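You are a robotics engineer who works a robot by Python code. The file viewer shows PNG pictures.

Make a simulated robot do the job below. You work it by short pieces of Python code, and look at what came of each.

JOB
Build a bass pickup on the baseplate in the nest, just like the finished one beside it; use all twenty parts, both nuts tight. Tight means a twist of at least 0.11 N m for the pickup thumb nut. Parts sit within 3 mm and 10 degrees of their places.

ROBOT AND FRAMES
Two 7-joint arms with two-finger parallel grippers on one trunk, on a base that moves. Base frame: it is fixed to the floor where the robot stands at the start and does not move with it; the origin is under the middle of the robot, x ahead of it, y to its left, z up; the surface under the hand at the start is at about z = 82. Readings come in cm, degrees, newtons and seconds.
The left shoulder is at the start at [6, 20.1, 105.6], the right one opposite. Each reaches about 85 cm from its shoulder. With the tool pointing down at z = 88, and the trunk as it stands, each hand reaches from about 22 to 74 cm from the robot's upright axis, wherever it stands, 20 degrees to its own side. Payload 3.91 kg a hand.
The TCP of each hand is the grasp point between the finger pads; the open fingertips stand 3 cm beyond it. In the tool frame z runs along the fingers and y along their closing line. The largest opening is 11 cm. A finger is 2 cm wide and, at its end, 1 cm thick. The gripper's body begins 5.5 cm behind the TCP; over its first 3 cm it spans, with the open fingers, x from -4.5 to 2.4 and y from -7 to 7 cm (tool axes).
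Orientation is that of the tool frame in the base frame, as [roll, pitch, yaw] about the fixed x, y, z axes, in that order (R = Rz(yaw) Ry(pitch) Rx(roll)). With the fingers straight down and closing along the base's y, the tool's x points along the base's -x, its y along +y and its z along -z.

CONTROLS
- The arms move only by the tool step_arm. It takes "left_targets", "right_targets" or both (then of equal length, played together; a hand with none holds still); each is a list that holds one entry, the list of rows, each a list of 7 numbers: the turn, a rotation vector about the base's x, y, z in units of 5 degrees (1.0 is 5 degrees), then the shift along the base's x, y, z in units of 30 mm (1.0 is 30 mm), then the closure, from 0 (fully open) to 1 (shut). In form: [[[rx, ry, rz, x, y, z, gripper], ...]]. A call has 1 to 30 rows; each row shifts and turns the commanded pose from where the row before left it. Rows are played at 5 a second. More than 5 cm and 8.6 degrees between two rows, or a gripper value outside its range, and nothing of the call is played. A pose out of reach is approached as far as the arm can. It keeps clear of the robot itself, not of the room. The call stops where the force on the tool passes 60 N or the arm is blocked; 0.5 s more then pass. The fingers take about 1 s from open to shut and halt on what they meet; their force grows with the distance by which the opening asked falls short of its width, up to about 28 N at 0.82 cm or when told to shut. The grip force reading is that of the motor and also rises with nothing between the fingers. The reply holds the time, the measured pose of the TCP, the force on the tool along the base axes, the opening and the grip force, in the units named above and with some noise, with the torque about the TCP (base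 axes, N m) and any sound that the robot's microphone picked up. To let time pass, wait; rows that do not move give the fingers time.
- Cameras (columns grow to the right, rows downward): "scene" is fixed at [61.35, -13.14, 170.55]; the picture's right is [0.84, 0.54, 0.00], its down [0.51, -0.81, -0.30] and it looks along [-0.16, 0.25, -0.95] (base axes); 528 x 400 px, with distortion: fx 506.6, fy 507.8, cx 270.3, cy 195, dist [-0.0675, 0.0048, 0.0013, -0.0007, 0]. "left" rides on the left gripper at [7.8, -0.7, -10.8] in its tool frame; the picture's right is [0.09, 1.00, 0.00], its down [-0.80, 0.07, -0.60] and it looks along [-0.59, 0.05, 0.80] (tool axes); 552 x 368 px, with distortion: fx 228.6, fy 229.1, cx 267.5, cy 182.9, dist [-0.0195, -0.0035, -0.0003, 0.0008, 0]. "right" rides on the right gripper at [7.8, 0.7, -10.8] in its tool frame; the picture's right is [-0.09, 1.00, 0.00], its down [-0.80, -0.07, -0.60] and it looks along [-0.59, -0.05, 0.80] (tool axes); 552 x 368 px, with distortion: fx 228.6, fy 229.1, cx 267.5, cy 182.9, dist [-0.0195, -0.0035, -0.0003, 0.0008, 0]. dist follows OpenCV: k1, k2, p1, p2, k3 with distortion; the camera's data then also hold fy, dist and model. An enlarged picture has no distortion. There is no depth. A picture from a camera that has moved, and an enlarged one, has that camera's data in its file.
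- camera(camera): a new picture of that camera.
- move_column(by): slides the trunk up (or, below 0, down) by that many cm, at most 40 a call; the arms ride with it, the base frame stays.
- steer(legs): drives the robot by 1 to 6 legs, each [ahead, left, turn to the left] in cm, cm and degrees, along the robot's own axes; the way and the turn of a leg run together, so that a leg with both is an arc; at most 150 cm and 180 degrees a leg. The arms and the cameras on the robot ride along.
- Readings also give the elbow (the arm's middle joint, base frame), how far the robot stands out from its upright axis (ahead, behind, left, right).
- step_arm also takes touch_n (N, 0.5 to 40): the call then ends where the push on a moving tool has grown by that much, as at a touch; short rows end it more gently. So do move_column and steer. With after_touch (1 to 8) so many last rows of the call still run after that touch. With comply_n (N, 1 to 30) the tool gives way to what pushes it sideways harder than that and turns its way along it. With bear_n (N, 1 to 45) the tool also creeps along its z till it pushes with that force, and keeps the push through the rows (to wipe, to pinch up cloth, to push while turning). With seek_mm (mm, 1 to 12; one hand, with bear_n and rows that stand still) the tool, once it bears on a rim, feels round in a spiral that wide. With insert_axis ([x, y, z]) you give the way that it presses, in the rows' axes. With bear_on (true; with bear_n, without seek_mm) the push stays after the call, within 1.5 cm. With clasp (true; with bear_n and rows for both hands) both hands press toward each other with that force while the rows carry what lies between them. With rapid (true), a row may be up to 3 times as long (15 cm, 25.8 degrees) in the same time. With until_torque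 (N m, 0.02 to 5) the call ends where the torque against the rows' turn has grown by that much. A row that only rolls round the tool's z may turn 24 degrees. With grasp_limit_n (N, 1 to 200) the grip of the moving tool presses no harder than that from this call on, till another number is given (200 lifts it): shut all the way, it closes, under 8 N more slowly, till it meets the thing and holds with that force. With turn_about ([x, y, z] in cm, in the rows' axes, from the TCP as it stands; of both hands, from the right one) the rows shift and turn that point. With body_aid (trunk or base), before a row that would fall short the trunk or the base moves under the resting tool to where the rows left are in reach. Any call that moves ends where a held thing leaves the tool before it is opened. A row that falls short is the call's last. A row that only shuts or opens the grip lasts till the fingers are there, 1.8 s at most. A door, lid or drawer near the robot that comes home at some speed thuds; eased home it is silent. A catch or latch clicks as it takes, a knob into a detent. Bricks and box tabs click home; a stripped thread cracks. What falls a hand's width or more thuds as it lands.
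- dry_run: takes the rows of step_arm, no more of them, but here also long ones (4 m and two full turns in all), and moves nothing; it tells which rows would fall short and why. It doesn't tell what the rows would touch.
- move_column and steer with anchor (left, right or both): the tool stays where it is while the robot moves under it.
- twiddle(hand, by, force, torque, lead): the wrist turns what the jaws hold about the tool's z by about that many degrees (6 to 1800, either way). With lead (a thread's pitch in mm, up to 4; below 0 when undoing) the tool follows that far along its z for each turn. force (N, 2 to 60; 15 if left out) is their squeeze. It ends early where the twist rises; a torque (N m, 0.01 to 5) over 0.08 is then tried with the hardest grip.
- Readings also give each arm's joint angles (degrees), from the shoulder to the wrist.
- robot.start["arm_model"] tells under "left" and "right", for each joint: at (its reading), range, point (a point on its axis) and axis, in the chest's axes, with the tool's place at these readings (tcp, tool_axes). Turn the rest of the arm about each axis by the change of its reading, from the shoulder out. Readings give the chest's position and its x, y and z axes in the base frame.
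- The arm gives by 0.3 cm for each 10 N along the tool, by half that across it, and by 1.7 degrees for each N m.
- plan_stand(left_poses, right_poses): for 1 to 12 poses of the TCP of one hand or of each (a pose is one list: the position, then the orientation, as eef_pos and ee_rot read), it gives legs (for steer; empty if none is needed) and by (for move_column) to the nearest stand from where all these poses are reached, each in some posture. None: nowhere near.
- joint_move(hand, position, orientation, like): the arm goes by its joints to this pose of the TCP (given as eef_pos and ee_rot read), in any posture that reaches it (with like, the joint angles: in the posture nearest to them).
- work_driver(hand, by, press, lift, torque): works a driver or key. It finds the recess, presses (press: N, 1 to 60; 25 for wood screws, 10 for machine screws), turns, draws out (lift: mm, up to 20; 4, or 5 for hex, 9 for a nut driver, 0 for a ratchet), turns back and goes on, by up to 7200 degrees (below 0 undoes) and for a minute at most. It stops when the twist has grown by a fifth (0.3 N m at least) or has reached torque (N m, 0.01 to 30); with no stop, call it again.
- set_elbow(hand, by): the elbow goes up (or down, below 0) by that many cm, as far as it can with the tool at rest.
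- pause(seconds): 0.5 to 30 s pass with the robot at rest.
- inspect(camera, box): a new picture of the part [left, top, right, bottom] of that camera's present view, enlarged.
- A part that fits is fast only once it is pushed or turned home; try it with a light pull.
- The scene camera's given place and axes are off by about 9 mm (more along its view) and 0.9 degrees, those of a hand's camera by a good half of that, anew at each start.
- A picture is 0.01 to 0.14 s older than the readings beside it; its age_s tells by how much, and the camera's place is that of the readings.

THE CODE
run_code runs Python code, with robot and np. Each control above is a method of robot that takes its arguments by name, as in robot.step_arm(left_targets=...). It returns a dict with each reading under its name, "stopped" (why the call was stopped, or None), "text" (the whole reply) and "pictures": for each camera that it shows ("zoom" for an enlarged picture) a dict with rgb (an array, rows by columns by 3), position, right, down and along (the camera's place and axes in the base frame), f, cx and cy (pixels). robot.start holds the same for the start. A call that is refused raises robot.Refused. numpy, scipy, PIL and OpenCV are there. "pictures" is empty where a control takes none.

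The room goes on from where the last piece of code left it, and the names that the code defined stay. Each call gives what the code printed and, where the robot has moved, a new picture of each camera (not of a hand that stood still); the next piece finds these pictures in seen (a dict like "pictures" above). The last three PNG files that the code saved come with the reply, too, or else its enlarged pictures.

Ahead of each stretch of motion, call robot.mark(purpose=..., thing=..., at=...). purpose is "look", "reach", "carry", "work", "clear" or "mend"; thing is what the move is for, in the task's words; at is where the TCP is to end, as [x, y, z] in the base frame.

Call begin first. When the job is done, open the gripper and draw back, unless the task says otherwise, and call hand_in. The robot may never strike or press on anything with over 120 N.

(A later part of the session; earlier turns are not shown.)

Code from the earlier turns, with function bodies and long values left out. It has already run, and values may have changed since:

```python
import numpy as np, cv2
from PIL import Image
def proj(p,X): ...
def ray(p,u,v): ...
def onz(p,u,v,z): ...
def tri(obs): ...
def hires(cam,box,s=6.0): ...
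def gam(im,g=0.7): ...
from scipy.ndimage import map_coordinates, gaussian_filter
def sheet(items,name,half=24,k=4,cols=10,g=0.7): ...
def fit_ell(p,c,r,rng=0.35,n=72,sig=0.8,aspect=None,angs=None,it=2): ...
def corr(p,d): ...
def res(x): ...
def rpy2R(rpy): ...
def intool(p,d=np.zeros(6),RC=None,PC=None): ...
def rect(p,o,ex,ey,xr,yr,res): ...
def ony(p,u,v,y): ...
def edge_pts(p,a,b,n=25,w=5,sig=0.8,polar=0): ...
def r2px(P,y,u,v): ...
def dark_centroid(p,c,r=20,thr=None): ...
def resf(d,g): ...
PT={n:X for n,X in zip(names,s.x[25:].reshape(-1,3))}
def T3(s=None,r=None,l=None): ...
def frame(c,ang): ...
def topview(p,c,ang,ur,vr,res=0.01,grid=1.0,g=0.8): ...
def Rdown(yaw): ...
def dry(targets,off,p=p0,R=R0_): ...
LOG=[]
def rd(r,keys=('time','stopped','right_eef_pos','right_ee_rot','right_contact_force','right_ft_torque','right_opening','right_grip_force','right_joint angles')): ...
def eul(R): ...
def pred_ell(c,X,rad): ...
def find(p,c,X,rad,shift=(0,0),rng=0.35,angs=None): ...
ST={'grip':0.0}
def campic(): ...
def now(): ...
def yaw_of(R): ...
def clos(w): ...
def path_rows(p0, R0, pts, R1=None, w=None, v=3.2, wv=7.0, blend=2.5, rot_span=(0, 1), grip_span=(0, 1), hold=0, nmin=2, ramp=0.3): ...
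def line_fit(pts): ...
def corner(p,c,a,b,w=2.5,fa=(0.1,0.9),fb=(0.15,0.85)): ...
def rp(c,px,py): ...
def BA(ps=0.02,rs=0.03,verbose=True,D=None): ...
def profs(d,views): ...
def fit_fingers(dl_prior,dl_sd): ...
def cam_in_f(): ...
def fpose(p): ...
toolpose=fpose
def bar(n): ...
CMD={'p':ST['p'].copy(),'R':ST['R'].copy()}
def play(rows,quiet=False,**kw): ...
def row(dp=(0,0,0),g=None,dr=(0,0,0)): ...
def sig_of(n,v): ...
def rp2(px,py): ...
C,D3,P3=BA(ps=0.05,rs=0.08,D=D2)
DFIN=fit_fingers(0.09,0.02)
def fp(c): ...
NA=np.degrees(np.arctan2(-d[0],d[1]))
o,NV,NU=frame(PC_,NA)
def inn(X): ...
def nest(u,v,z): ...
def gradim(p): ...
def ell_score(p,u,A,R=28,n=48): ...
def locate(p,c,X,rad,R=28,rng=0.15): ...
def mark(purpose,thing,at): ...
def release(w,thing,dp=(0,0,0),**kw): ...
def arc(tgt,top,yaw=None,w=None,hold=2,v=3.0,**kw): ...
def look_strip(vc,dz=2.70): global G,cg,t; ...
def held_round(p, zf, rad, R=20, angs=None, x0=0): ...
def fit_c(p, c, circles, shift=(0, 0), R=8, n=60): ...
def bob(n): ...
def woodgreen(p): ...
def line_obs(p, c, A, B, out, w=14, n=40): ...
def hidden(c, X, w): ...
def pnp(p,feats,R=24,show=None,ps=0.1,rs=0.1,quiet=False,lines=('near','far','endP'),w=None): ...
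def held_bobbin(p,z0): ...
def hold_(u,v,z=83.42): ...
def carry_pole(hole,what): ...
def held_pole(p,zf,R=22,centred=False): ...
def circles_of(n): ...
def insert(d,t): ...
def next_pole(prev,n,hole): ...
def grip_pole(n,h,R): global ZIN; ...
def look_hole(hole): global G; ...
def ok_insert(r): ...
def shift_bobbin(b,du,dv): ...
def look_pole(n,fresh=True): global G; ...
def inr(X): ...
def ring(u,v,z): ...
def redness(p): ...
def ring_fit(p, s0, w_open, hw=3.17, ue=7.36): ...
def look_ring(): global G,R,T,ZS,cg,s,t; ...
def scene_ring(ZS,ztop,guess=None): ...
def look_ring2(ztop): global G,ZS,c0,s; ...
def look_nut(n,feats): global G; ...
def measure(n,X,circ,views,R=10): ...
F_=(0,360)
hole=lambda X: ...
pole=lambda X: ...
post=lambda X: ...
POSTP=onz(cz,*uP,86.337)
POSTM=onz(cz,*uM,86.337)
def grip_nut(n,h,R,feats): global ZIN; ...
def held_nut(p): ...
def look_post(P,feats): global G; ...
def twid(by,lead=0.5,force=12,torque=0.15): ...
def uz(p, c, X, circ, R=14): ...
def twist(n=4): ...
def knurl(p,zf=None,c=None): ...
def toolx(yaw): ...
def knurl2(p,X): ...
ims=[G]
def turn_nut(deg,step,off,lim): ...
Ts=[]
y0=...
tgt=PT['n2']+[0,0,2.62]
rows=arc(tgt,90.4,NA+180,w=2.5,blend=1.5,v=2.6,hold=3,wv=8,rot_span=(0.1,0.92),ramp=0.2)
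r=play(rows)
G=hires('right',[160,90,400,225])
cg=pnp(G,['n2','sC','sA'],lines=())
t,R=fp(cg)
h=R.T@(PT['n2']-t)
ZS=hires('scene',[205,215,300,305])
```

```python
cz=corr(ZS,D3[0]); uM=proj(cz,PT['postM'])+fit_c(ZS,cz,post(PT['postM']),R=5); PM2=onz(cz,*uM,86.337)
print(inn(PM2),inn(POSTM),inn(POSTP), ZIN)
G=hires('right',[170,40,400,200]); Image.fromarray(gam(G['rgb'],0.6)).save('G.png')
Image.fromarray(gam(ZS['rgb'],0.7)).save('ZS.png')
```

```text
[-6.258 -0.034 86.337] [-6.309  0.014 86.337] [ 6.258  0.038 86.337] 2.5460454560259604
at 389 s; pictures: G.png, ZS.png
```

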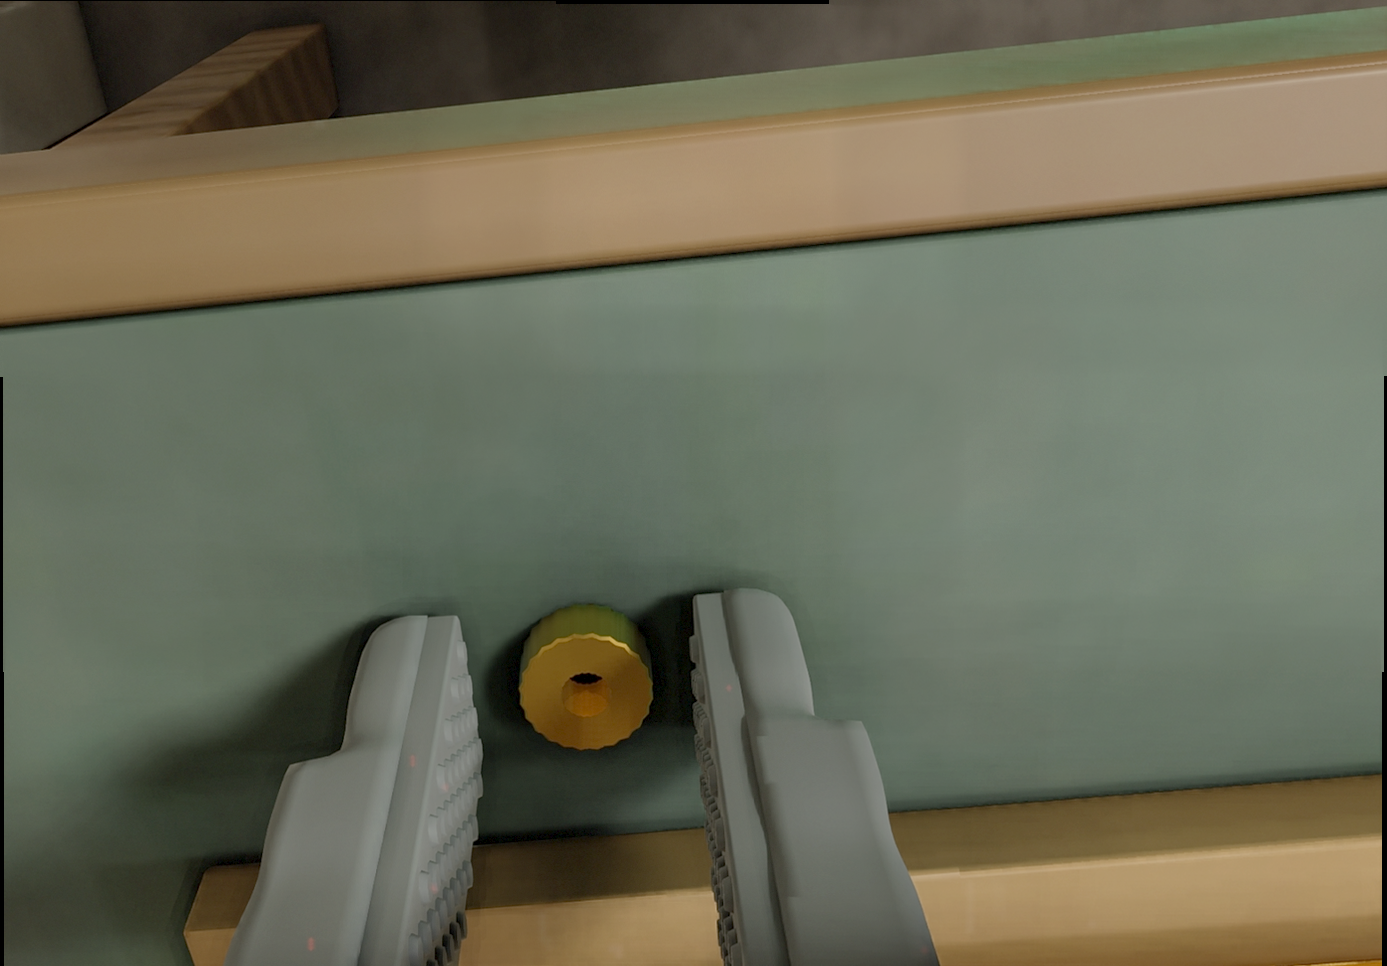

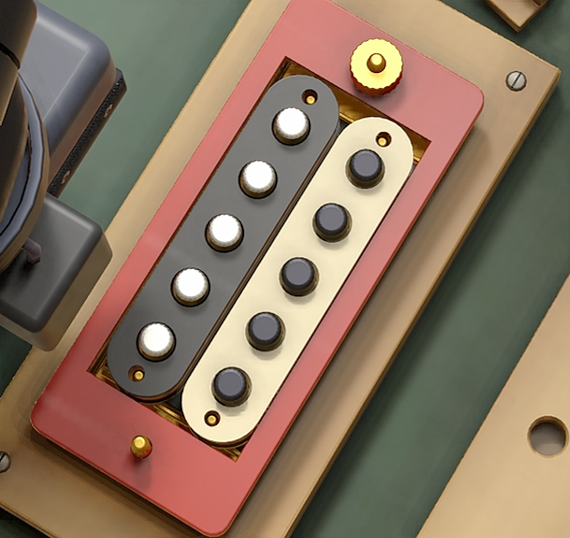

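```python
POSTM=(POSTM+PM2)/2
dp=CMD['R']@np.array([0.004,0.033,0.085])
play([row(dp),row(g=1),row(g=1)],grasp_limit_n=16)
ZIN=2.55
G=hires('right',[240,110,332,171]); print('held',held_nut(G))
if 1.2<LOG[-1]['right_opening']<1.6:
    tgt=POSTM+[0,0,0.55+0.9+ZIN]
    mark('carry','second thumb nut',POSTM+[0,0,ZIN-0.12])
    rows=arc(tgt,91.0,NA-90,blend=1.6,v=2.4,hold=3,wv=8,rot_span=(0.15,0.92),ramp=0.2)
    print(len(rows))
    play(rows)
    d,t=look_post(POSTM,['sC','sD'])
```

```text
t=390.3 n=3 stop=None pos=[42.361 -5.398 85.384] rot=[ 179.651   -0.285 -177.608] e=[-0.03  -0.134 -0.066] er=[ 0.336  0.3   -0.153]
   F=[0.1, 0.0, -0.4] T=[0.02, 0.04, 0.01] open=1.4 gf=15.6
   {'left_mean force': [-0.25, -0.3, -0.24], 'right_mean force': [0.17, 0.06, 0.07]}
held [-0.117 -0.002  2.55 ]
21
t=394.8 n=21 stop=None pos=[49.401 -6.953 90.241] rot=[179.407   0.232 -87.408] e=[-0.046  0.065 -0.096] er=[0.206 0.603 0.049]
   F=[0.5, -0.6, 0.2] T=[-0.01, -0.01, -0.03] open=1.4 gf=15.3
   {'left_mean force': [0.16, 0.06, 0.04], 'right_mean force': [0.07, -0.16, -0.22]}
pnp [ 0.02 -0.11 -0.07  0.03  0.02 -0.01] {'sC': (0.7, -0.2), 'sD': (-2.2, -0.2)} {'near': (23, -0.0, 0.1), 'far': (15, 0.2, 0.2)}
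held [-0.118 -0.002  2.55 ] foot-post [ 0.062 -0.116  0.435] tcp-cmd [-0.079 -0.071 -0.116] [179.395   0.201 -87.39 ]
at 395 s; pictures: scene, right, G.png
```

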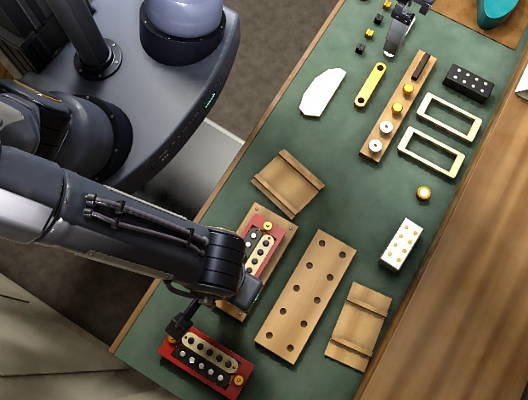

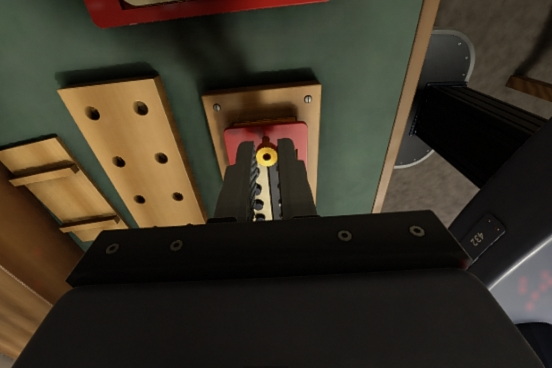

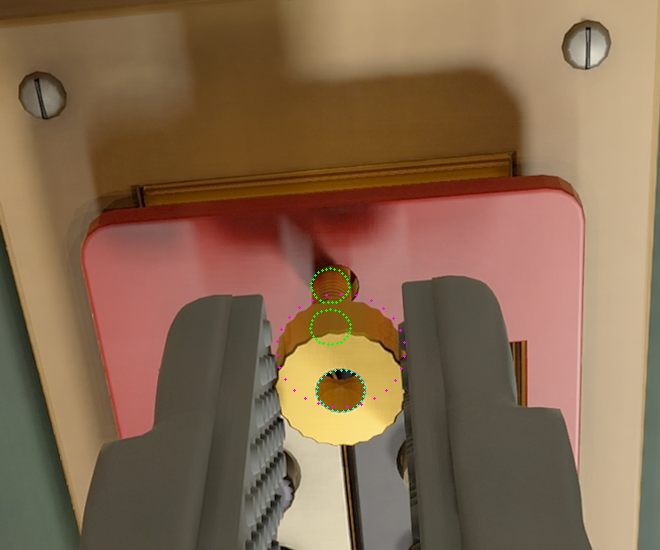

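```python
ZIN=2.46
d,t=look_post(POSTM,['sC','sD'])
dp=-(d[0]*np.r_[NU[:2],0]+(d[1]+0.02)*np.r_[NV[:2],0]); dp[2]=-0.38
print(dp)
play([row(dp/2),row(dp/2),row(),row()],touch_n=5)
d,t=look_post(POSTM,['sC','sD'])
```

```text
pnp [ 0.02 -0.11 -0.07  0.03  0.02 -0.01] {'sC': (0.7, -0.2), 'sD': (-2.2, -0.2)} {'near': (23, -0.0, 0.1), 'far': (15, 0.0, 0.2)}
held [-0.065  0.002  2.46 ] foot-post [ 0.009 -0.12   0.525] tcp-cmd [-0.079 -0.071 -0.115] [179.396   0.201 -87.391]
[ 0.1   -0.005 -0.38 ]
t=395.8 n=4 stop=None pos=[49.585 -7.072 89.898] rot=[179.473   0.128 -87.411] e=[ 0.037 -0.049 -0.059] er=[0.104 0.533 0.045]
   F=[0.6, 0.1, 0.2] T=[0.01, 0.03, 0.01] open=1.4 gf=15.7
   {'left_mean force': [-0.21, -0.11, -0.25], 'right_mean force': [0.5, 0.07, -0.02]}
pnp [ 0.09 -0.01 -0.03  0.    0.03 -0.  ] {'sC': (0.5, 0.3), 'sD': (-1.9, -0.0)} {'near': (23, 0.0, 0.1), 'far': (15, 0.0, 0.1)}
held [-0.065  0.002  2.46 ] foot-post [ 0.001 -0.004  0.218] tcp-cmd [-0.066 -0.065 -0.042] [179.447   0.126 -87.389]
at 396 s; pictures: scene, right, G.png
```

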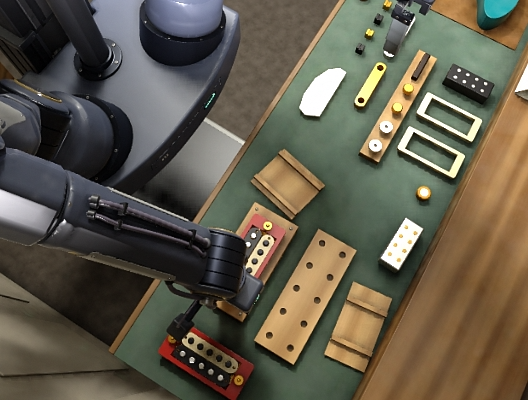

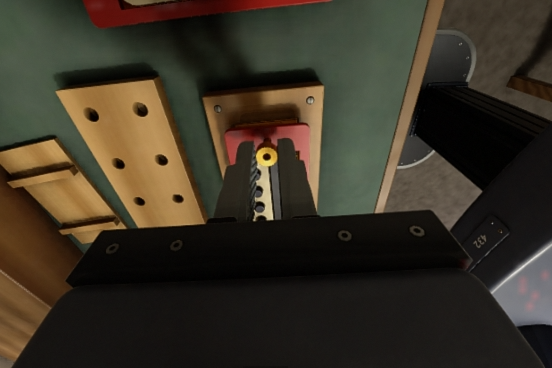

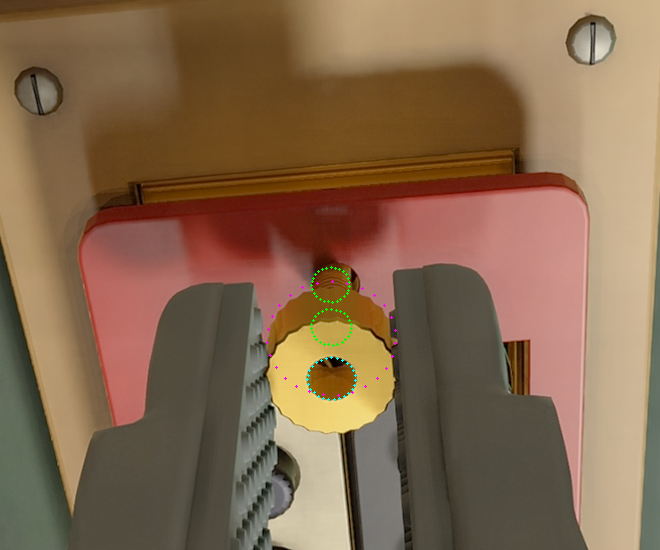

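```python
play([row((0,0,-0.25))]*4+[row((0,0,-0.13))]*2+[row()]*3,touch_n=5)
d,t=look_post(POSTM,['sC','sD']); print(t, t[2]-ZIN)
```

```text
t=397.8 n=9 stop=stopped in row 7 (right hand): the force on the tool changed by as much as was asked; the commanded pose now lies on the row's line, as far along as the tool got pos=[49.575 -7.211 88.655] rot=[179.488   0.179 -87.252] e=[ 0.028 -0.189 -0.042] er=[0.155 0.52  0.205]
   F=[-0.6, 1.7, 2.2] T=[0.04, 0.02, -0.02] open=1.4 gf=15.6
   {'stopped in row 7 (right hand)': "the force on the tool changed by as much as was asked; the commanded pose now lies on the row's line, as far along as the tool got"}
pnp [ 0.08  0.07  0.02 -0.01 -0.01  0.04] {'sC': (1.0, 0.3), 'sD': (-2.0, 0.6)} {'near': (20, -0.1, 0.3), 'far': (15, 0.0, 0.2)}
held [-0.072  0.005  2.46 ] foot-post [-0.037  0.016 -1.01 ] tcp-cmd [-0.071  0.076  0.031] [179.468   0.19  -87.287]
[49.505 -7.135 88.686] 86.22616353891165
at 398 s; pictures: scene, right, G.png
```

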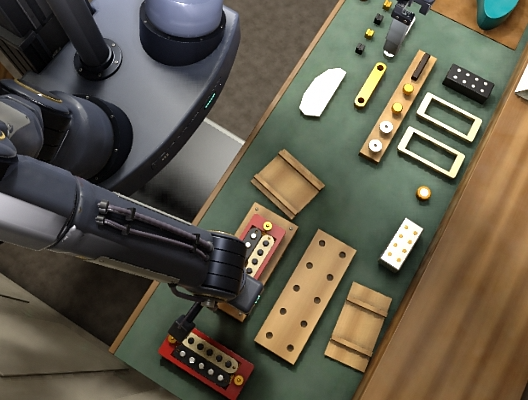

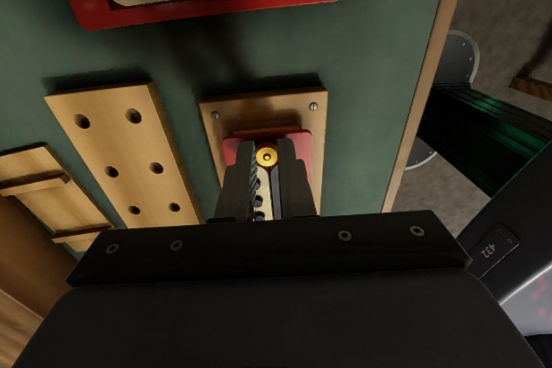

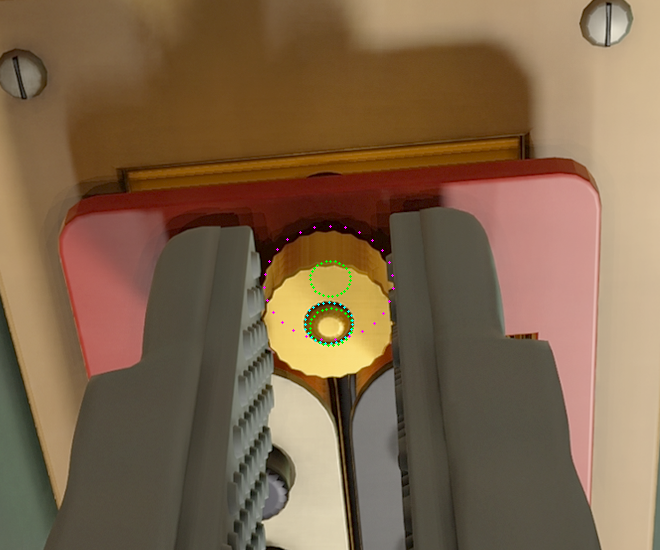

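```python
mark('work','second thumb nut',CMD['p']+[0,0,-0.2])
r=twid(1800,lead=0.4,force=60,torque=0.16)
print(r['text'])
```

```text
{'stopped': None, 'time': 460.1, 'left_mean force': [-0.1, 0.06, -0.14], 'right_contact_force': [0.1, -0.2, 0.2], 'right_mean force': [0.05, 0.17, -0.38], 'right_ft_torque': [-0.01, 0.01, -0.02], 'right_opening': 2.26, 'right_joint angles': [-50.8, 56.5, -71.3, 115.5, 48.0, 46.5, 165.5], 'fingers rolled': 1200.0, 'strokes': 7}
[-6.303  0.141 88.59 ] [-179.635   -0.013  -28.25 ]
time: 460.1
left_eef_pos: [52.9, 35.71, 114.03]
left_ee_rot: [180.0, -0.1, -179.8]
left_contact_force: [0.1, 0.6, -0.7]
left_mean force: [-0.1, 0.06, -0.14]
left_ft_torque: [0.01, 0.04, 0.0]
left_opening: 11.0
left_grip_force: 0.1
left_joint angles: [-12.6, 14.3, 0.0, 84.9, -19.6, 85.7, 15.0]
left_elbow: [22.4, 43.57, 137.01]
right_eef_pos: [49.49, -6.97, 88.57]
right_ee_rot: [-179.6, -0.1, -28.2]
right_contact_force: [0.1, -0.2, 0.2]
right_mean force: [0.05, 0.17, -0.38]
right_ft_torque: [-0.01, 0.01, -0.02]
right_opening: 2.26
right_grip_force: 0.2
right_joint angles: [-50.8, 56.5, -71.3, 115.5, 48.0, 46.5, 165.5]
right_elbow: [32.45, 7.71, 130.63]
trunk travel left (down, up): [-50.0, 9.0]
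robot x, y, heading: [8.95, 14.1, 0.2]
stands out: [50.0, 28.7, 36.6, 29.8]
chest position: [8.78, 14.1, 105.59]
chest axes: [[1.0, 0.0025, -0.0018], [-0.0025, 1.0, -0.0005], [0.0018, 0.0005, 1.0]]
fingers rolled: 1200.0
strokes: 7
at 460 s; pictures: scene, right
```

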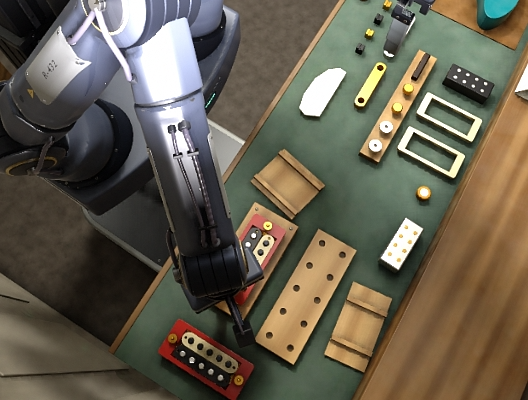

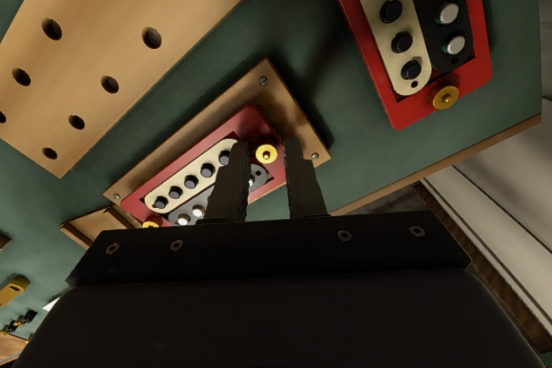

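```python
G=hires('right',[170,40,400,200])
try:
    cg=pnp(G,['sC','sD'])
except Exception as e:
    print(e); cg=G
t,R=fp(cg); print(inn(t),eul(R))
XP=POSTM.copy()
print('post',uz(G,cg,XP,post))
XN=np.r_[POSTM[:2],86.0]
print('nut',uz(G,cg,XN,lambda X:[(X,.72,F_)]))
u=proj(cg,XN).astype(int); Image.fromarray(gam(G['rgb'],0.6)[max(u[1]-330,0):u[1]+220,u[0]-330:u[0]+330]).save('G.png')
```

```text
pnp [ 0.09  0.08  0.22 -0.02  0.05 -0.04] {'sC': (0.7, 1.0), 'sD': (-2.0, -3.8)} {'near': (8, -0.2, 0.0), 'far': (5, 0.5, 0.2)}
[-6.268 -0.086 88.467] [-179.652    0.013  -28.185]
post [-6.287 -0.013 86.229]
nut [-6.287 -0.013 85.888]
at 460 s; pictures: G.png
```

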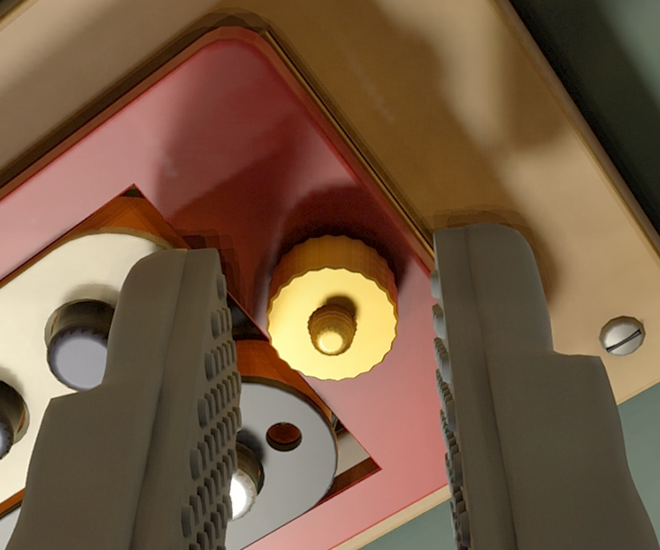

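```python
r=twid(720,lead=0.4,force=60,torque=0.16)
print([l for l in r['text'].split('\n') if not l.startswith(('left','right','chest','robot','stands','trunk'))])
```

```text
{'stopped': None, 'time': 508.9, 'left_mean force': [-0.13, -0.14, -0.12], 'right_contact_force': [0.6, -0.1, 0.0], 'right_mean force': [-0.19, -0.1, 0.17], 'right_ft_torque': [-0.05, -0.03, 0.0], 'right_opening': 2.26, 'right_joint angles': [-51.2, 56.6, -71.6, 115.4, 47.7, 46.5, 166.3], 'fingers rolled': 720.0, 'strokes': 5}
[-6.321  0.101 88.742] [-179.96    -0.338  -28.725]
['time: 508.9', 'fingers rolled: 720.0', 'strokes: 5']
at 509 s; pictures: scene
```

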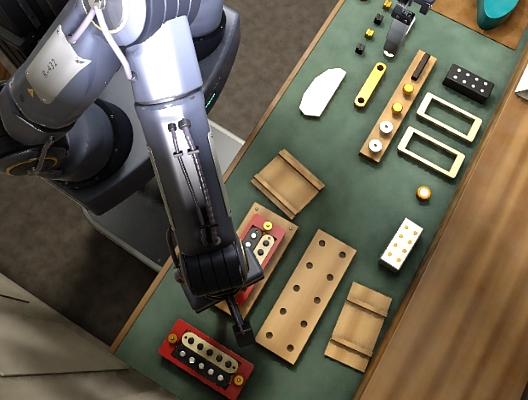

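```python
G0=G
G=hires('right',[170,40,400,200])
cg=pnp(G,['sC','sD'])
t,R=fp(cg); print(inn(t),eul(R))
print('post',uz(G,cg,XP,post))
print('nut',uz(G,cg,XN,lambda X:[(X,.72,F_)]))
u=proj(cg,XN).astype(int); Image.fromarray(gam(G['rgb'],0.6)[max(u[1]-330,0):u[1]+220,u[0]-330:u[0]+330]).save('G.png')
Z=hires('scene',[205,215,300,305]); Image.fromarray(gam(Z['rgb'],0.7)).save('ZS.png')
```

```text
pnp [ 0.04  0.04  0.21 -0.02  0.04 -0.06] {'sC': (0.6, 0.5), 'sD': (-3.9, -4.0)} {'near': (8, 0.0, 0.3), 'far': (8, 0.4, 0.2)}
[-6.259 -0.061 88.598] [-179.957   -0.317  -28.651]
post [-6.292 -0.017 86.26 ]
nut [-6.287 -0.013 85.862]
at 509 s; pictures: G.png, ZS.png
```

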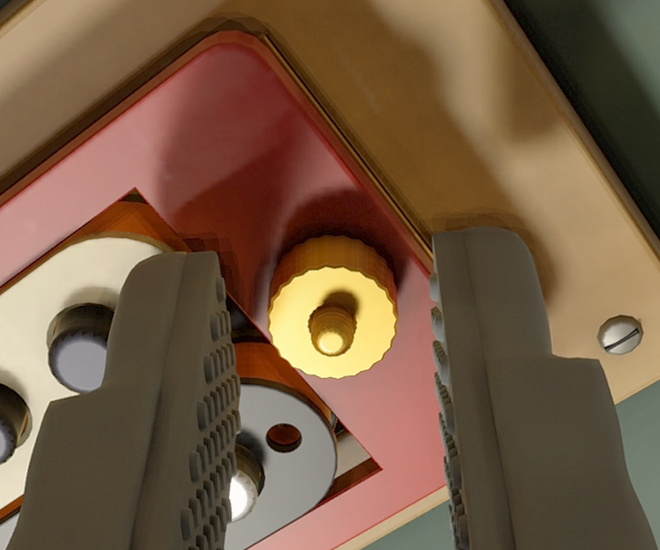

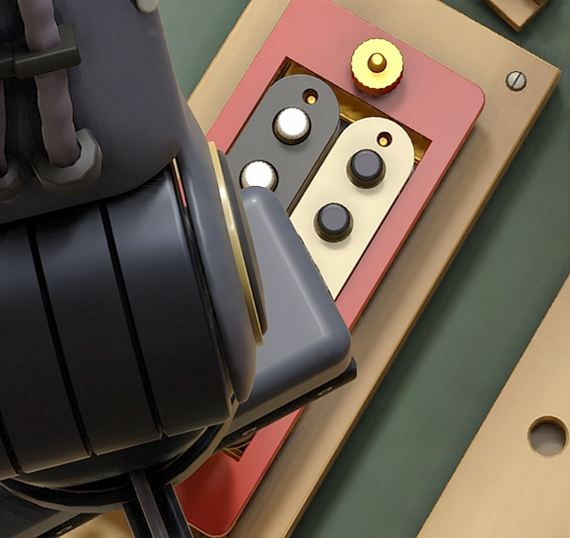

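```python
am=robot.start['arm_model']['right']
print(am if not isinstance(am,dict) else {k:v for k,v in am.items()})
for r in LOG[-6:]: print(r['time'],r['right_ee_rot'],r['right_joint angles'])
print()
for r in LOG:
    if 230<r['time']<386 and 'right_ft_torque' in r: print(r['time'],r['right_ee_rot'],r['right_eef_pos'],r['right_ft_torque'],r['right_opening'],r['right_grip_force'],r['right_contact_force'],r['stopped'] and r['stopped'][:50], r.get('fingers rolled'))
```

```text
{'at': [-29.33, 13.61, 8.88, 89.36, -17.73, 89.95, 40.2], 'range': [[-129.0, 129.0], [-84.0, 118.0], [-147.0, 147.0], [2.0, 152.0], [-164.0, 164.0], [-115.0, 115.0], [-172.0, 172.0]], 'point': [[5.87, -14.65, -15.09], [5.84, -20.17, 0.03], [7.91, -22.45, 9.69], [12.73, -27.78, 32.23], [20.36, -21.34, 32.24], [36.56, -7.64, 32.26], [36.57, -7.64, 25.26]], 'axis': [[0.0014, 0.3431, -0.9393], [-0.4903, 0.8189, 0.2984], [0.2038, -0.2252, 0.9528], [-0.6152, 0.7276, 0.3036], [0.7638, 0.6455, 0.0009], [-0.6455, 0.7638, -0.001], [0.002, 0.0004, -1.0]], 'slides': [False, False, False, False, False, False, False], 'tcp': [36.6, -7.63, 11.76], 'tool_axes': [[-1.0, 0.0, -0.002], [0.0, 1.0, 0.0004], [0.002, 0.0004, -1.0]]}
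390.3 [179.8, -0.4, -177.4] [-23.4, 32.4, -25.7, 129.6, -16.9, 22.2, 14.6]
394.8 [179.5, 0.1, -87.3] [-3.7, 27.8, -2.9, 114.8, -28.5, 42.0, -69.4]
395.8 [179.5, 0.1, -87.3] [-3.5, 28.3, -3.0, 114.6, -28.7, 41.6, -69.3]
397.8 [179.5, 0.2, -87.3] [-3.1, 30.1, -3.5, 114.8, -29.4, 39.4, -68.9]
460.1 [-179.6, -0.1, -28.2] [-50.8, 56.5, -71.3, 115.5, 48.0, 46.5, 165.5]
508.9 [-179.9, -0.3, -28.5] [-51.2, 56.6, -71.6, 115.4, 47.7, 46.5, 166.3]

263.1 [179.8, 0.1, 92.1] [48.86, 5.64, 88.43] [-0.04, 0.02, -0.01] 2.32 0.0 [-0.3, 0.0, 0.5] None 720.0
318.7 [179.7, 0.7, 92.0] [48.72, 5.64, 88.4] [0.0, 0.0, 0.02] 2.32 0.0 [0.4, 0.1, 0.1] None 900.0
355.3 [-179.9, 0.8, 91.9] [48.83, 5.65, 88.56] [0.03, 0.02, 0.02] 2.32 0.1 [0.0, 0.0, 0.5] None 540.0
356.8 [179.9, 0.5, 91.9] [48.82, 5.54, 88.3] [0.06, 0.02, 0.05] 1.41 27.4 [-1.0, -0.1, 0.4] None None
363.5 [179.7, 0.4, 50.1] [48.8, 5.59, 88.33] [0.02, 0.0, 0.15] 1.38 28.1 [0.1, 0.5, 0.0] None None
365.6 [179.8, 0.4, 49.8] [48.8, 5.59, 88.33] [-0.02, 0.01, 0.06] 1.38 27.6 [-0.1, 0.0, 1.0] None None
367.6 [179.9, 0.3, 43.9] [48.8, 5.58, 88.32] [0.02, 0.01, 0.1] 1.36 27.8 [-1.0, -0.7, 1.7] None None
368.6 [180.0, -0.1, 37.9] [48.78, 5.58, 88.35] [0.03, 0.02, 0.1] 1.37 28.1 [-0.2, -0.7, 2.1] None None
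370.1 [180.0, -0.1, 37.8] [48.79, 5.58, 88.35] [0.03, 0.04, 0.02] 1.37 27.4 [-0.1, 0.0, 2.5] None None
372.1 [179.8, 0.3, 13.9] [48.8, 5.6, 88.34] [0.0, 0.02, 0.05] 1.37 27.9 [0.1, -0.4, 0.3] None None
372.8 [179.7, 0.3, 13.8] [48.78, 5.64, 88.29] [-0.01, 0.01, 0.03] 2.07 0.0 [0.3, -0.1, 0.0] None None
376.4 [180.0, 0.2, 110.5] [48.78, 6.05, 88.34] [0.01, -0.01, -0.01] 2.07 0.0 [-0.7, 0.0, -1.2] None None
377.9 [180.0, 0.2, 110.5] [48.72, 6.14, 88.08] [-0.01, -0.04, -0.02] 1.37 28.5 [-0.2, 0.5, 0.3] None None
379.8 [179.9, 0.1, 93.0] [48.87, 6.14, 88.17] [0.01, 0.03, 0.12] 1.37 27.6 [0.0, 0.3, -0.2] None None
380.9 [179.7, 0.0, 87.9] [48.91, 6.14, 88.16] [-0.02, 0.09, 0.15] 1.37 27.8 [0.1, 0.8, 2.2] None None
381.8 [180.0, 0.3, 83.1] [48.92, 6.14, 88.16] [0.03, -0.06, 0.08] 1.39 27.5 [0.8, 0.1, 0.4] None None
382.9 [179.9, 0.2, 78.0] [48.99, 5.99, 88.07] [0.01, 0.0, 0.05] 1.39 27.6 [0.4, -0.4, 2.4] None None
383.9 [179.9, 0.4, 77.7] [49.02, 5.99, 88.04] [0.01, -0.03, -0.01] 2.09 0.1 [-0.2, -0.3, 0.2] None None
at 509 s; pictures: none, as the robot has not moved
```

```python
CMD['p'],CMD['R']=now()
print(CMD['p'],eul(CMD['R']),t)
y0=yaw_of(CMD['R']); 
tt=t+[0,0,0.08]
dp=np.r_[POSTM[:2]-tt[:2],88.5-tt[2]]; print(dp,y0)
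rows=path_rows(CMD['p'],CMD['R'],[CMD['p']+dp],Rdown(y0+70),wv=8,ramp=0.2)
play(rows+[row(g=1),row(g=1)],grasp_limit_n=200)
Ga=hires('right',[240,110,332,171]); print(knurl2(Ga,[0,0,2.6]))
r=play([row(dr=(0,0,-3))]*10,until_torque=0.12)
Gb=hires('right',[240,110,332,171]); print(knurl2(Gb,[0,0,2.6]))
Image.fromarray(np.hstack([gam(Ga['rgb'],0.6)[:366,:550],gam(Gb['rgb'],0.6)[:366,:550]])).save('G.png')
```

```text
[49.56  -7.05  88.742] [-179.96    -0.338  -28.725] [49.396 -6.996 88.598]
[ 0.052 -0.022 -0.178] -28.724846918655075
t=512.3 n=13 stop=None pos=[49.571 -6.977 88.601] rot=[179.983   0.328  41.266] e=[-0.041  0.095  0.037] er=[-0.229  0.236 -0.009]
   F=[0.5, 0.7, 0.1] T=[-0.01, -0.05, 0.03] open=1.33 gf=28.4
   {'left_mean force': [0.11, -0.35, 0.25], 'right_mean force': [-0.27, 0.44, 0.01]}
(array([8.7, 9.9]), array([0.005, 0.004]), array([-0.03, -0.  ,  2.6 ]))
t=515.0 n=10 stop=stopped in row 6 (right hand): the torque grew by the amount asked; the commanded pose is now the measured one pos=[49.724 -6.99  88.636] rot=[-179.662    0.11    27.728] e=[0.112 0.082 0.072] er=[ 0.283  0.217 16.453]
   F=[-1.2, 1.8, -0.1] T=[0.04, 0.01, -0.07] open=1.38 gf=28.4
   {'stopped in row 6 (right hand)': 'the torque grew by the amount asked; the commanded pose is now the measured one'}
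(array([ 9.6, 12.2]), array([0.004, 0.004]), array([-0.04, -0.02,  2.6 ]))
at 515 s; pictures: scene, right, G.png
```

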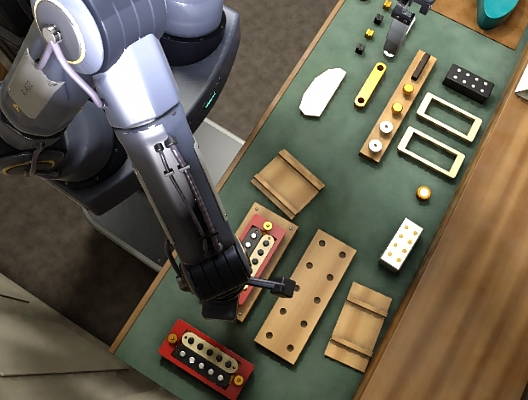

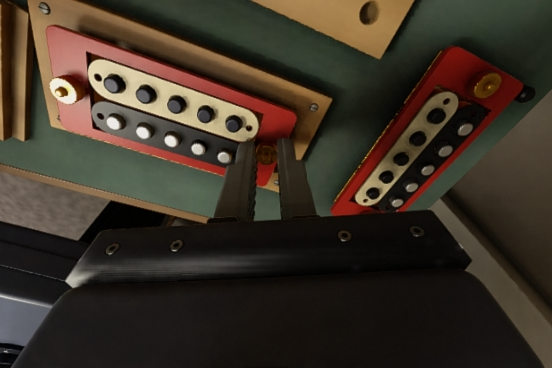

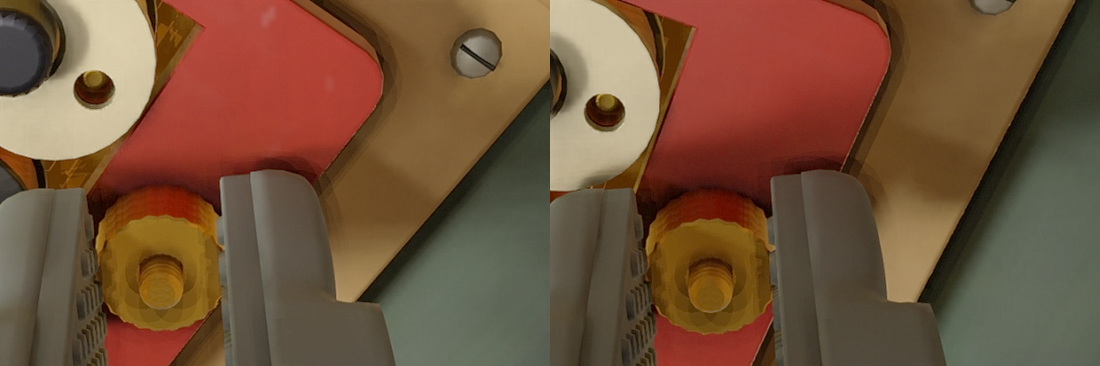

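```python
b=twist(4)
r=play([row(dr=(0,0,-16))]*3,until_torque=0.15)
b2=twist(3)
Gc=hires('right',[240,110,332,171]); print(knurl2(Gc,[0,0,2.6]))
print(r['right_joint angles'])
Image.fromarray(np.hstack([gam(Gb['rgb'],0.6)[:366,:550],gam(Gc['rgb'],0.6)[:366,:550]])).save('G.png')
```

```text
Tz [ 0.01 -0.01 -0.01 -0.03] [ 0.02   0.015 -0.01 ] F [-0.068  0.675  0.005]
t=518.3 n=3 stop=None pos=[49.764 -6.878 88.564] rot=[179.933  -0.015 -19.818] e=[ 0.041  0.111 -0.072] er=[-0.423  0.021  0.454]
   F=[0.2, -0.3, 1.8] T=[0.0, -0.02, 0.11] open=1.38 gf=27.8
Tz [0.04 0.04 0.  ] [-0.03  -0.013  0.027] F [ 0.433 -0.46   1.71 ]
(array([ 9.9, 12.2]), array([0.004, 0.006]), array([-0.12, -0.01,  2.6 ]))
[-50.6, 57.0, -71.2, 115.0, 47.9, 46.8, 157.2]
at 520 s; pictures: scene, right, G.png
```

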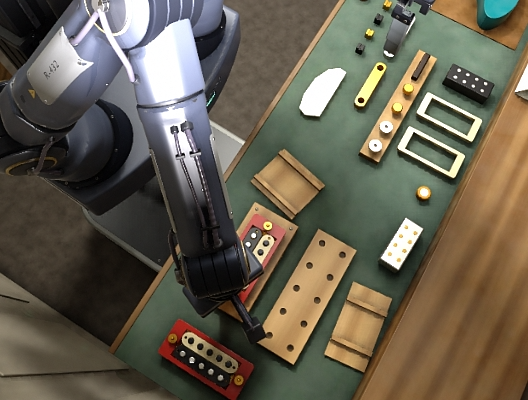

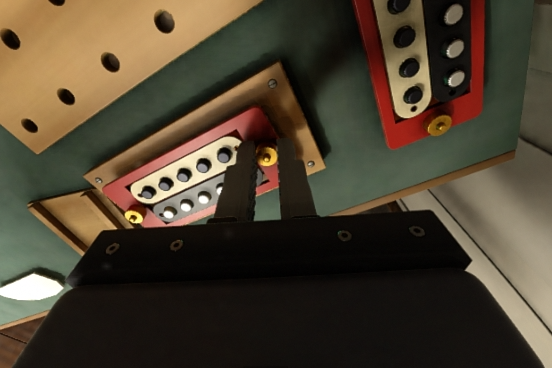

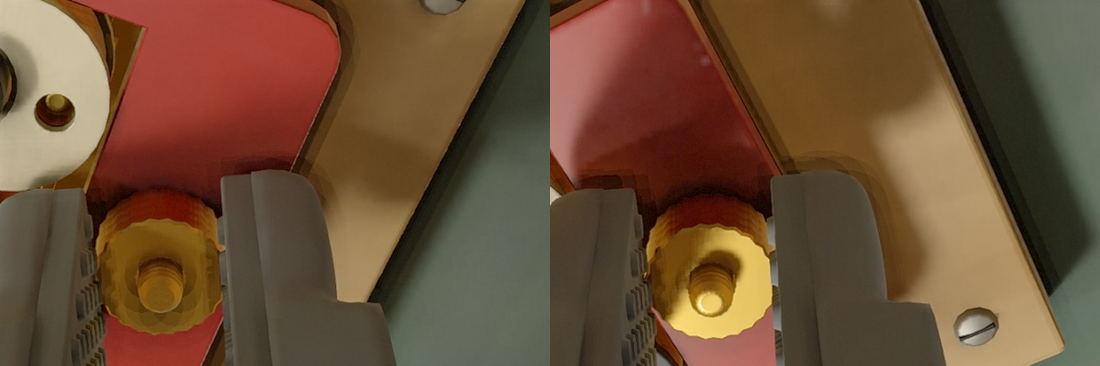

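```python
def wph(p):
    k=knurl2(p,[0,0,2.6]); y=yaw_of(toolpose(p)[1]); return k,round(y,2),((k[0]-y)%15).round(1)
for p in (Ga,Gb,Gc): print(wph(p))
r=play([row(dr=(0,0,-7.5))],until_torque=0.15)
Gd=hires('right',[240,110,332,171]); print(wph(Gd))
Image.fromarray(np.hstack([cv2.resize(gam(g['rgb'],0.6)[150:366,50:280],None,fx=3,fy=3,interpolation=cv2.INTER_CUBIC) for g in (Gc,Gd)])).save('G.png')
```

```text
((array([8.7, 9.9]), array([0.005, 0.004]), array([-0.03, -0.  ,  2.6 ])), np.float64(41.27), array([12.4, 13.6]))
((array([ 9.6, 12.2]), array([0.004, 0.004]), array([-0.04, -0.02,  2.6 ])), np.float64(27.73), array([11.9, 14.5]))
((array([ 9.9, 12.2]), array([0.004, 0.006]), array([-0.12, -0.01,  2.6 ])), np.float64(-19.96), array([14.9,  2.2]))
t=520.4 n=1 stop=None pos=[49.644 -6.924 88.526] rot=[-179.768   -0.248  -27.536] e=[-0.08   0.066 -0.11 ] er=[-0.26  -0.268  0.235]
   F=[0.9, -1.4, 1.1] T=[-0.09, 0.03, 0.08] open=1.37 gf=28.4
((array([3.1, 4.3]), array([0.005, 0.005]), array([-0.05, -0.  ,  2.6 ])), np.float64(-27.54), array([0.6, 1.8]))
at 520 s; pictures: scene, right, G.png
```

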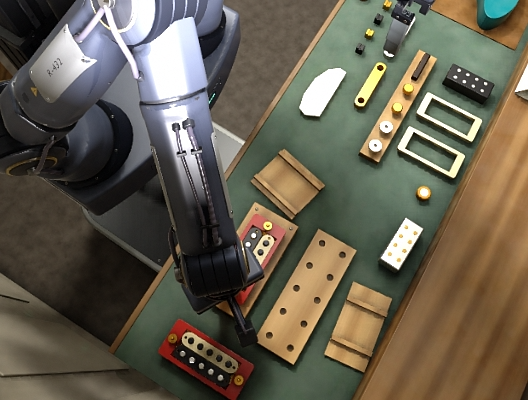

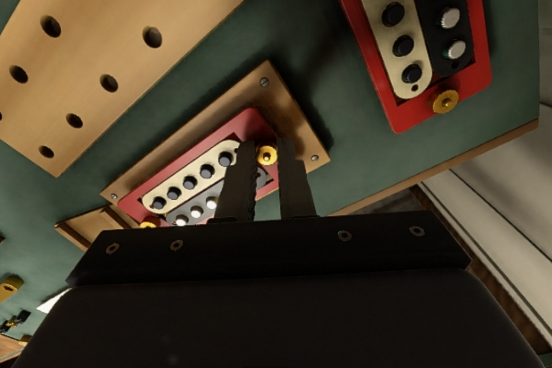

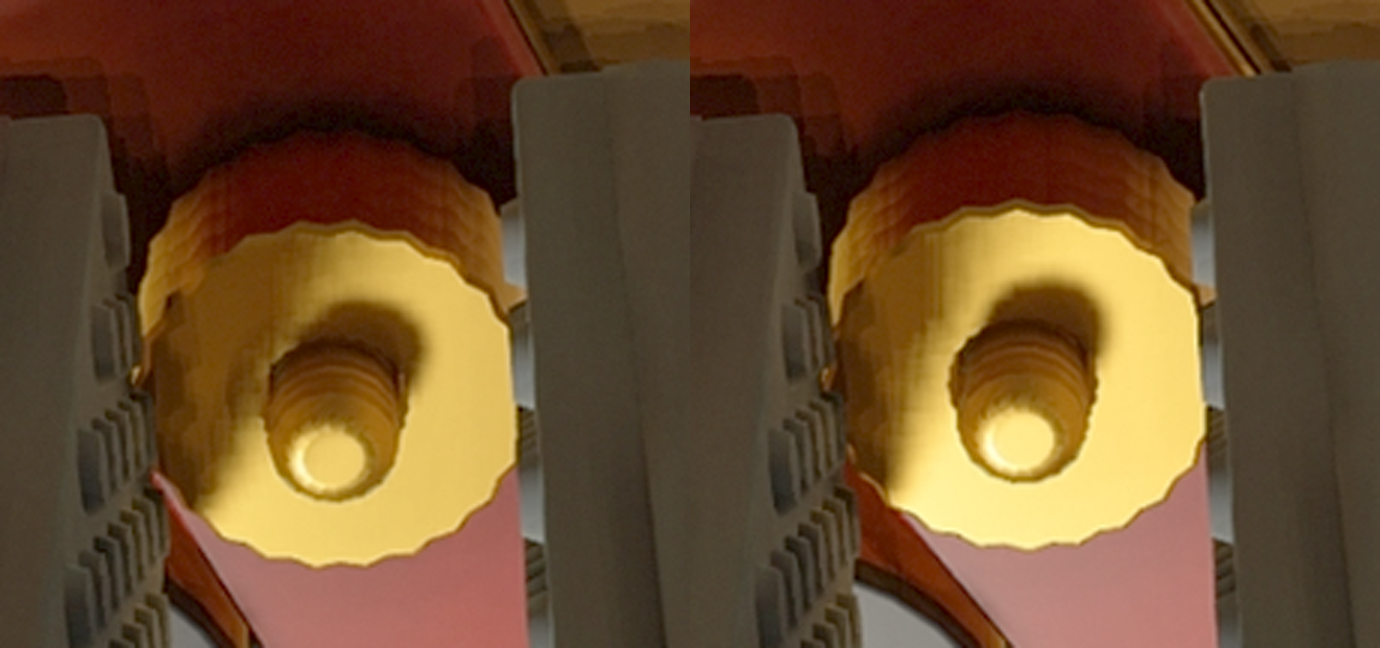

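```python
def wph(p,z=2.6):
    k=knurl2(p,[0,0,z]); y=yaw_of(toolpose(p)[1]); return k,round(y,2),((k[0]-y)%15).round(1)
print(wph(G0,2.6)); print(wph(G,2.8)); print(wph(G,2.7))
print([k for r in LOG for k in r if 'sound' in k.lower() or 'heard' in k.lower() or 'micro' in k.lower()])
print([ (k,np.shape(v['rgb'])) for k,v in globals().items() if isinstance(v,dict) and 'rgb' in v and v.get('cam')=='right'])
for k,v in list(globals().items()):
    if isinstance(v,dict) and 'rgb' in v and v.get('cam')=='right' and 'last' in v and v['last'].get('time',0)>230: print(k,v['last']['time'],yaw_of(toolpose(v)[1]))
```

```text
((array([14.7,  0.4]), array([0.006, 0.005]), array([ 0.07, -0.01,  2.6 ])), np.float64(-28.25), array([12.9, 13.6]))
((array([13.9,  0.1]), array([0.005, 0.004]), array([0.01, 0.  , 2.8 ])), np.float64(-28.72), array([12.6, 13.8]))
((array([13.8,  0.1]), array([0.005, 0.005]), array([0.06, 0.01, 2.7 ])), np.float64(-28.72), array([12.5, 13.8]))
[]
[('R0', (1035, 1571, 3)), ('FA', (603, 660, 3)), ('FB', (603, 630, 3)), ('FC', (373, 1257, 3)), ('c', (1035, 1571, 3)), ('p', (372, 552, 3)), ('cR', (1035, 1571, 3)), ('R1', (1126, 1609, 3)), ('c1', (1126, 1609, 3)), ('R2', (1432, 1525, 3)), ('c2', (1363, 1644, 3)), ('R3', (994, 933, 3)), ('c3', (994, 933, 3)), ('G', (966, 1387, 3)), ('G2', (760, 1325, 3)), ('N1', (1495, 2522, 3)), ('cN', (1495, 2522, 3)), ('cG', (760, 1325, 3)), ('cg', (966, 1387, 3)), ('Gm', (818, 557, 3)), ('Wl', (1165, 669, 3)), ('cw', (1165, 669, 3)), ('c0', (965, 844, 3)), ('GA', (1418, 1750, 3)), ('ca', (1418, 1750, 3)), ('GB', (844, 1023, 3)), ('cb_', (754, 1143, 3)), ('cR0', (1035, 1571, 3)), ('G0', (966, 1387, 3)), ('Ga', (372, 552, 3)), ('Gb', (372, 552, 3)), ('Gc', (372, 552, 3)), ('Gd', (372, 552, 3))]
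at 520 s; pictures: none, as the robot has not moved
```

```python
def zz(u,v): 
    return hires('right',[u-40,v-28,u+40,v+28])
A1=zz(148,226); A2=zz(267,155); A3=zz(445,100)
ims=[cv2.resize(gam(a['rgb'],0.7)[186-100:186+100,276-100:276+100],None,fx=2.5,fy=2.5,interpolation=cv2.INTER_CUBIC) for a in (A1,A2,A3)]
Image.fromarray(np.hstack(ims)).save('G.png')
ims=[]
for g in (G0,G):
    q=intool(g,DFIN); X=np.array([0,0,2.7]); u=(proj(q,X)+fit_c(g,q,[(X,.72,F_)],R=14)); print(u)
    M=np.array([[4,0,350-4*u[0]],[0,4,350-4*u[1]]]); ims.append(cv2.warpAffine(gam(g['rgb'],0.9),M,(700,700),flags=cv2.INTER_CUBIC))
Image.fromarray(np.hstack(ims)).save('H.png')
```

```text
[581.513 691.257]
[582.513 686.757]
at 520 s; pictures: G.png, H.png
```

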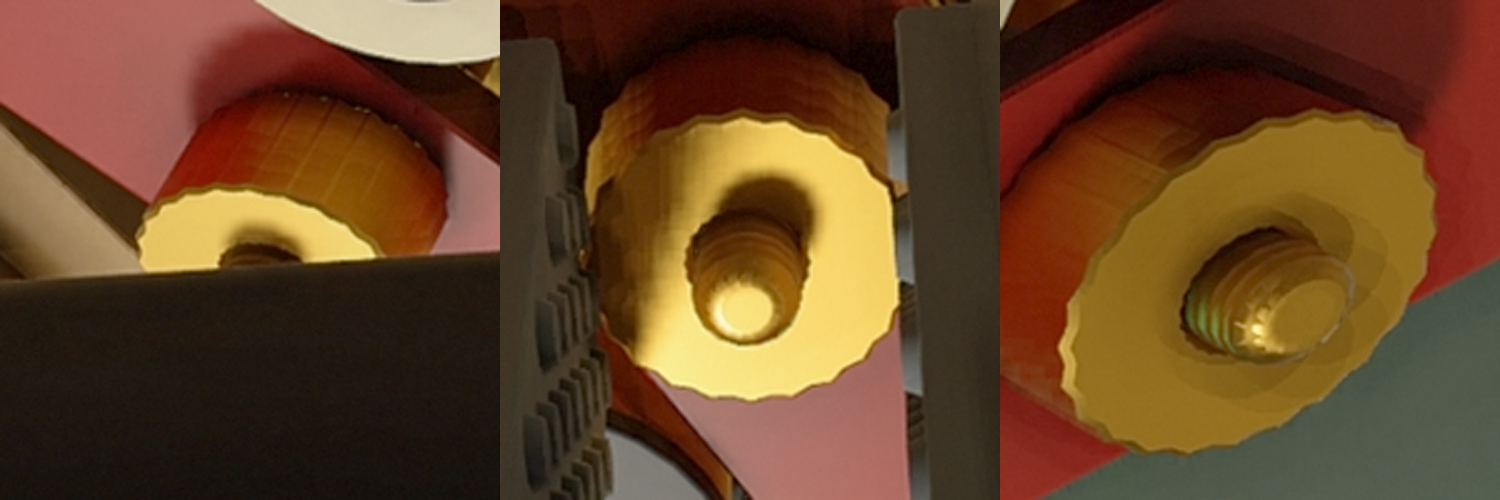

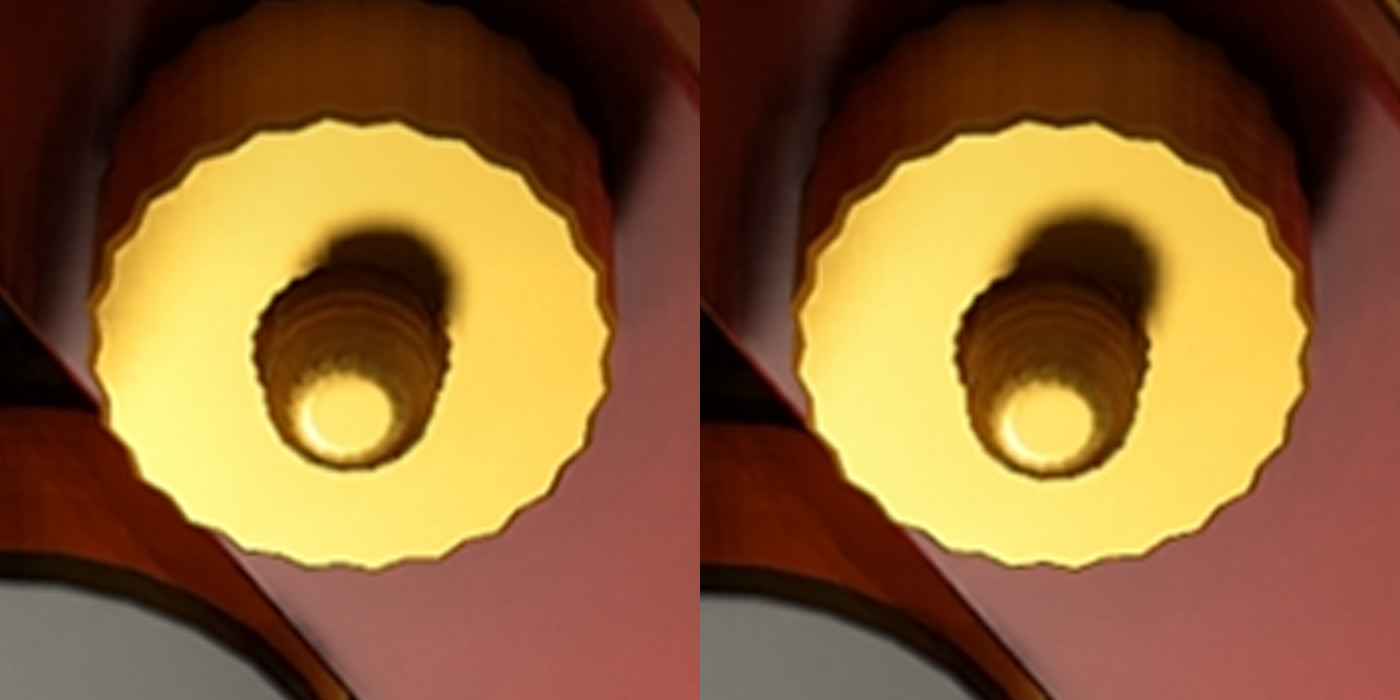

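```python
def standout(p,u0,z=85.89):
    c=p; X=onz(c,*u0,z); 
    for R_ in (12,3):
        X=onz(c,*(proj(c,X)+fit_c(p,c,[(X,.72,F_)],R=R_)),z)
    Xp=X+[0,0,0.42]; u=proj(c,Xp)+fit_c(p,c,post(Xp),R=4); o,d=ray(c,*u); s=((X-o)[:2]@d[:2])/(d[:2]@d[:2]); Y=o+s*d
    return X,Y-X,proj(c,X),u
ims=[]
for p,u0 in ((A2,(176+245/2.5,86+258/2.5)),(A3,(176+252/2.5,86+283/2.5)),(G,(582.5,686.8)),(G0,(581.5,691.3))):
    X,dv,ua,ub=standout(p,u0); print(X,dv)
    M=np.array([[3,0,220-3*ua[0]],[0,3,200-3*ua[1]]]); im=cv2.warpAffine(gam(p['rgb'],0.8),M,(440,400),flags=cv2.INTER_CUBIC); th=np.linspace(0,2*np.pi,40); O=np.stack([np.cos(th),np.sin(th),0*th],1)
    for C,rad in ((X,.72),(X+dv,.158),(X+dv-[0,0,.09],.238)):
        for e in proj(p,C+rad*O): cv2.circle(im,tuple(int(round(x)) for x in M@np.r_[e,1]),1,(0,0,255),-1)
    ims.append(im)
Image.fromarray(np.hstack(ims)).save('H.png')
```

```text
[49.816 -6.982 85.89 ] [-0.007 -0.011  0.409]
[ 47.306 -17.747  85.89 ] [ 0.004 -0.005  0.351]
[49.763 -7.147 85.89 ] [-0.001 -0.002  0.398]
[49.827 -7.109 85.89 ] [-0.001 -0.002  0.343]
at 520 s; pictures: H.png
```

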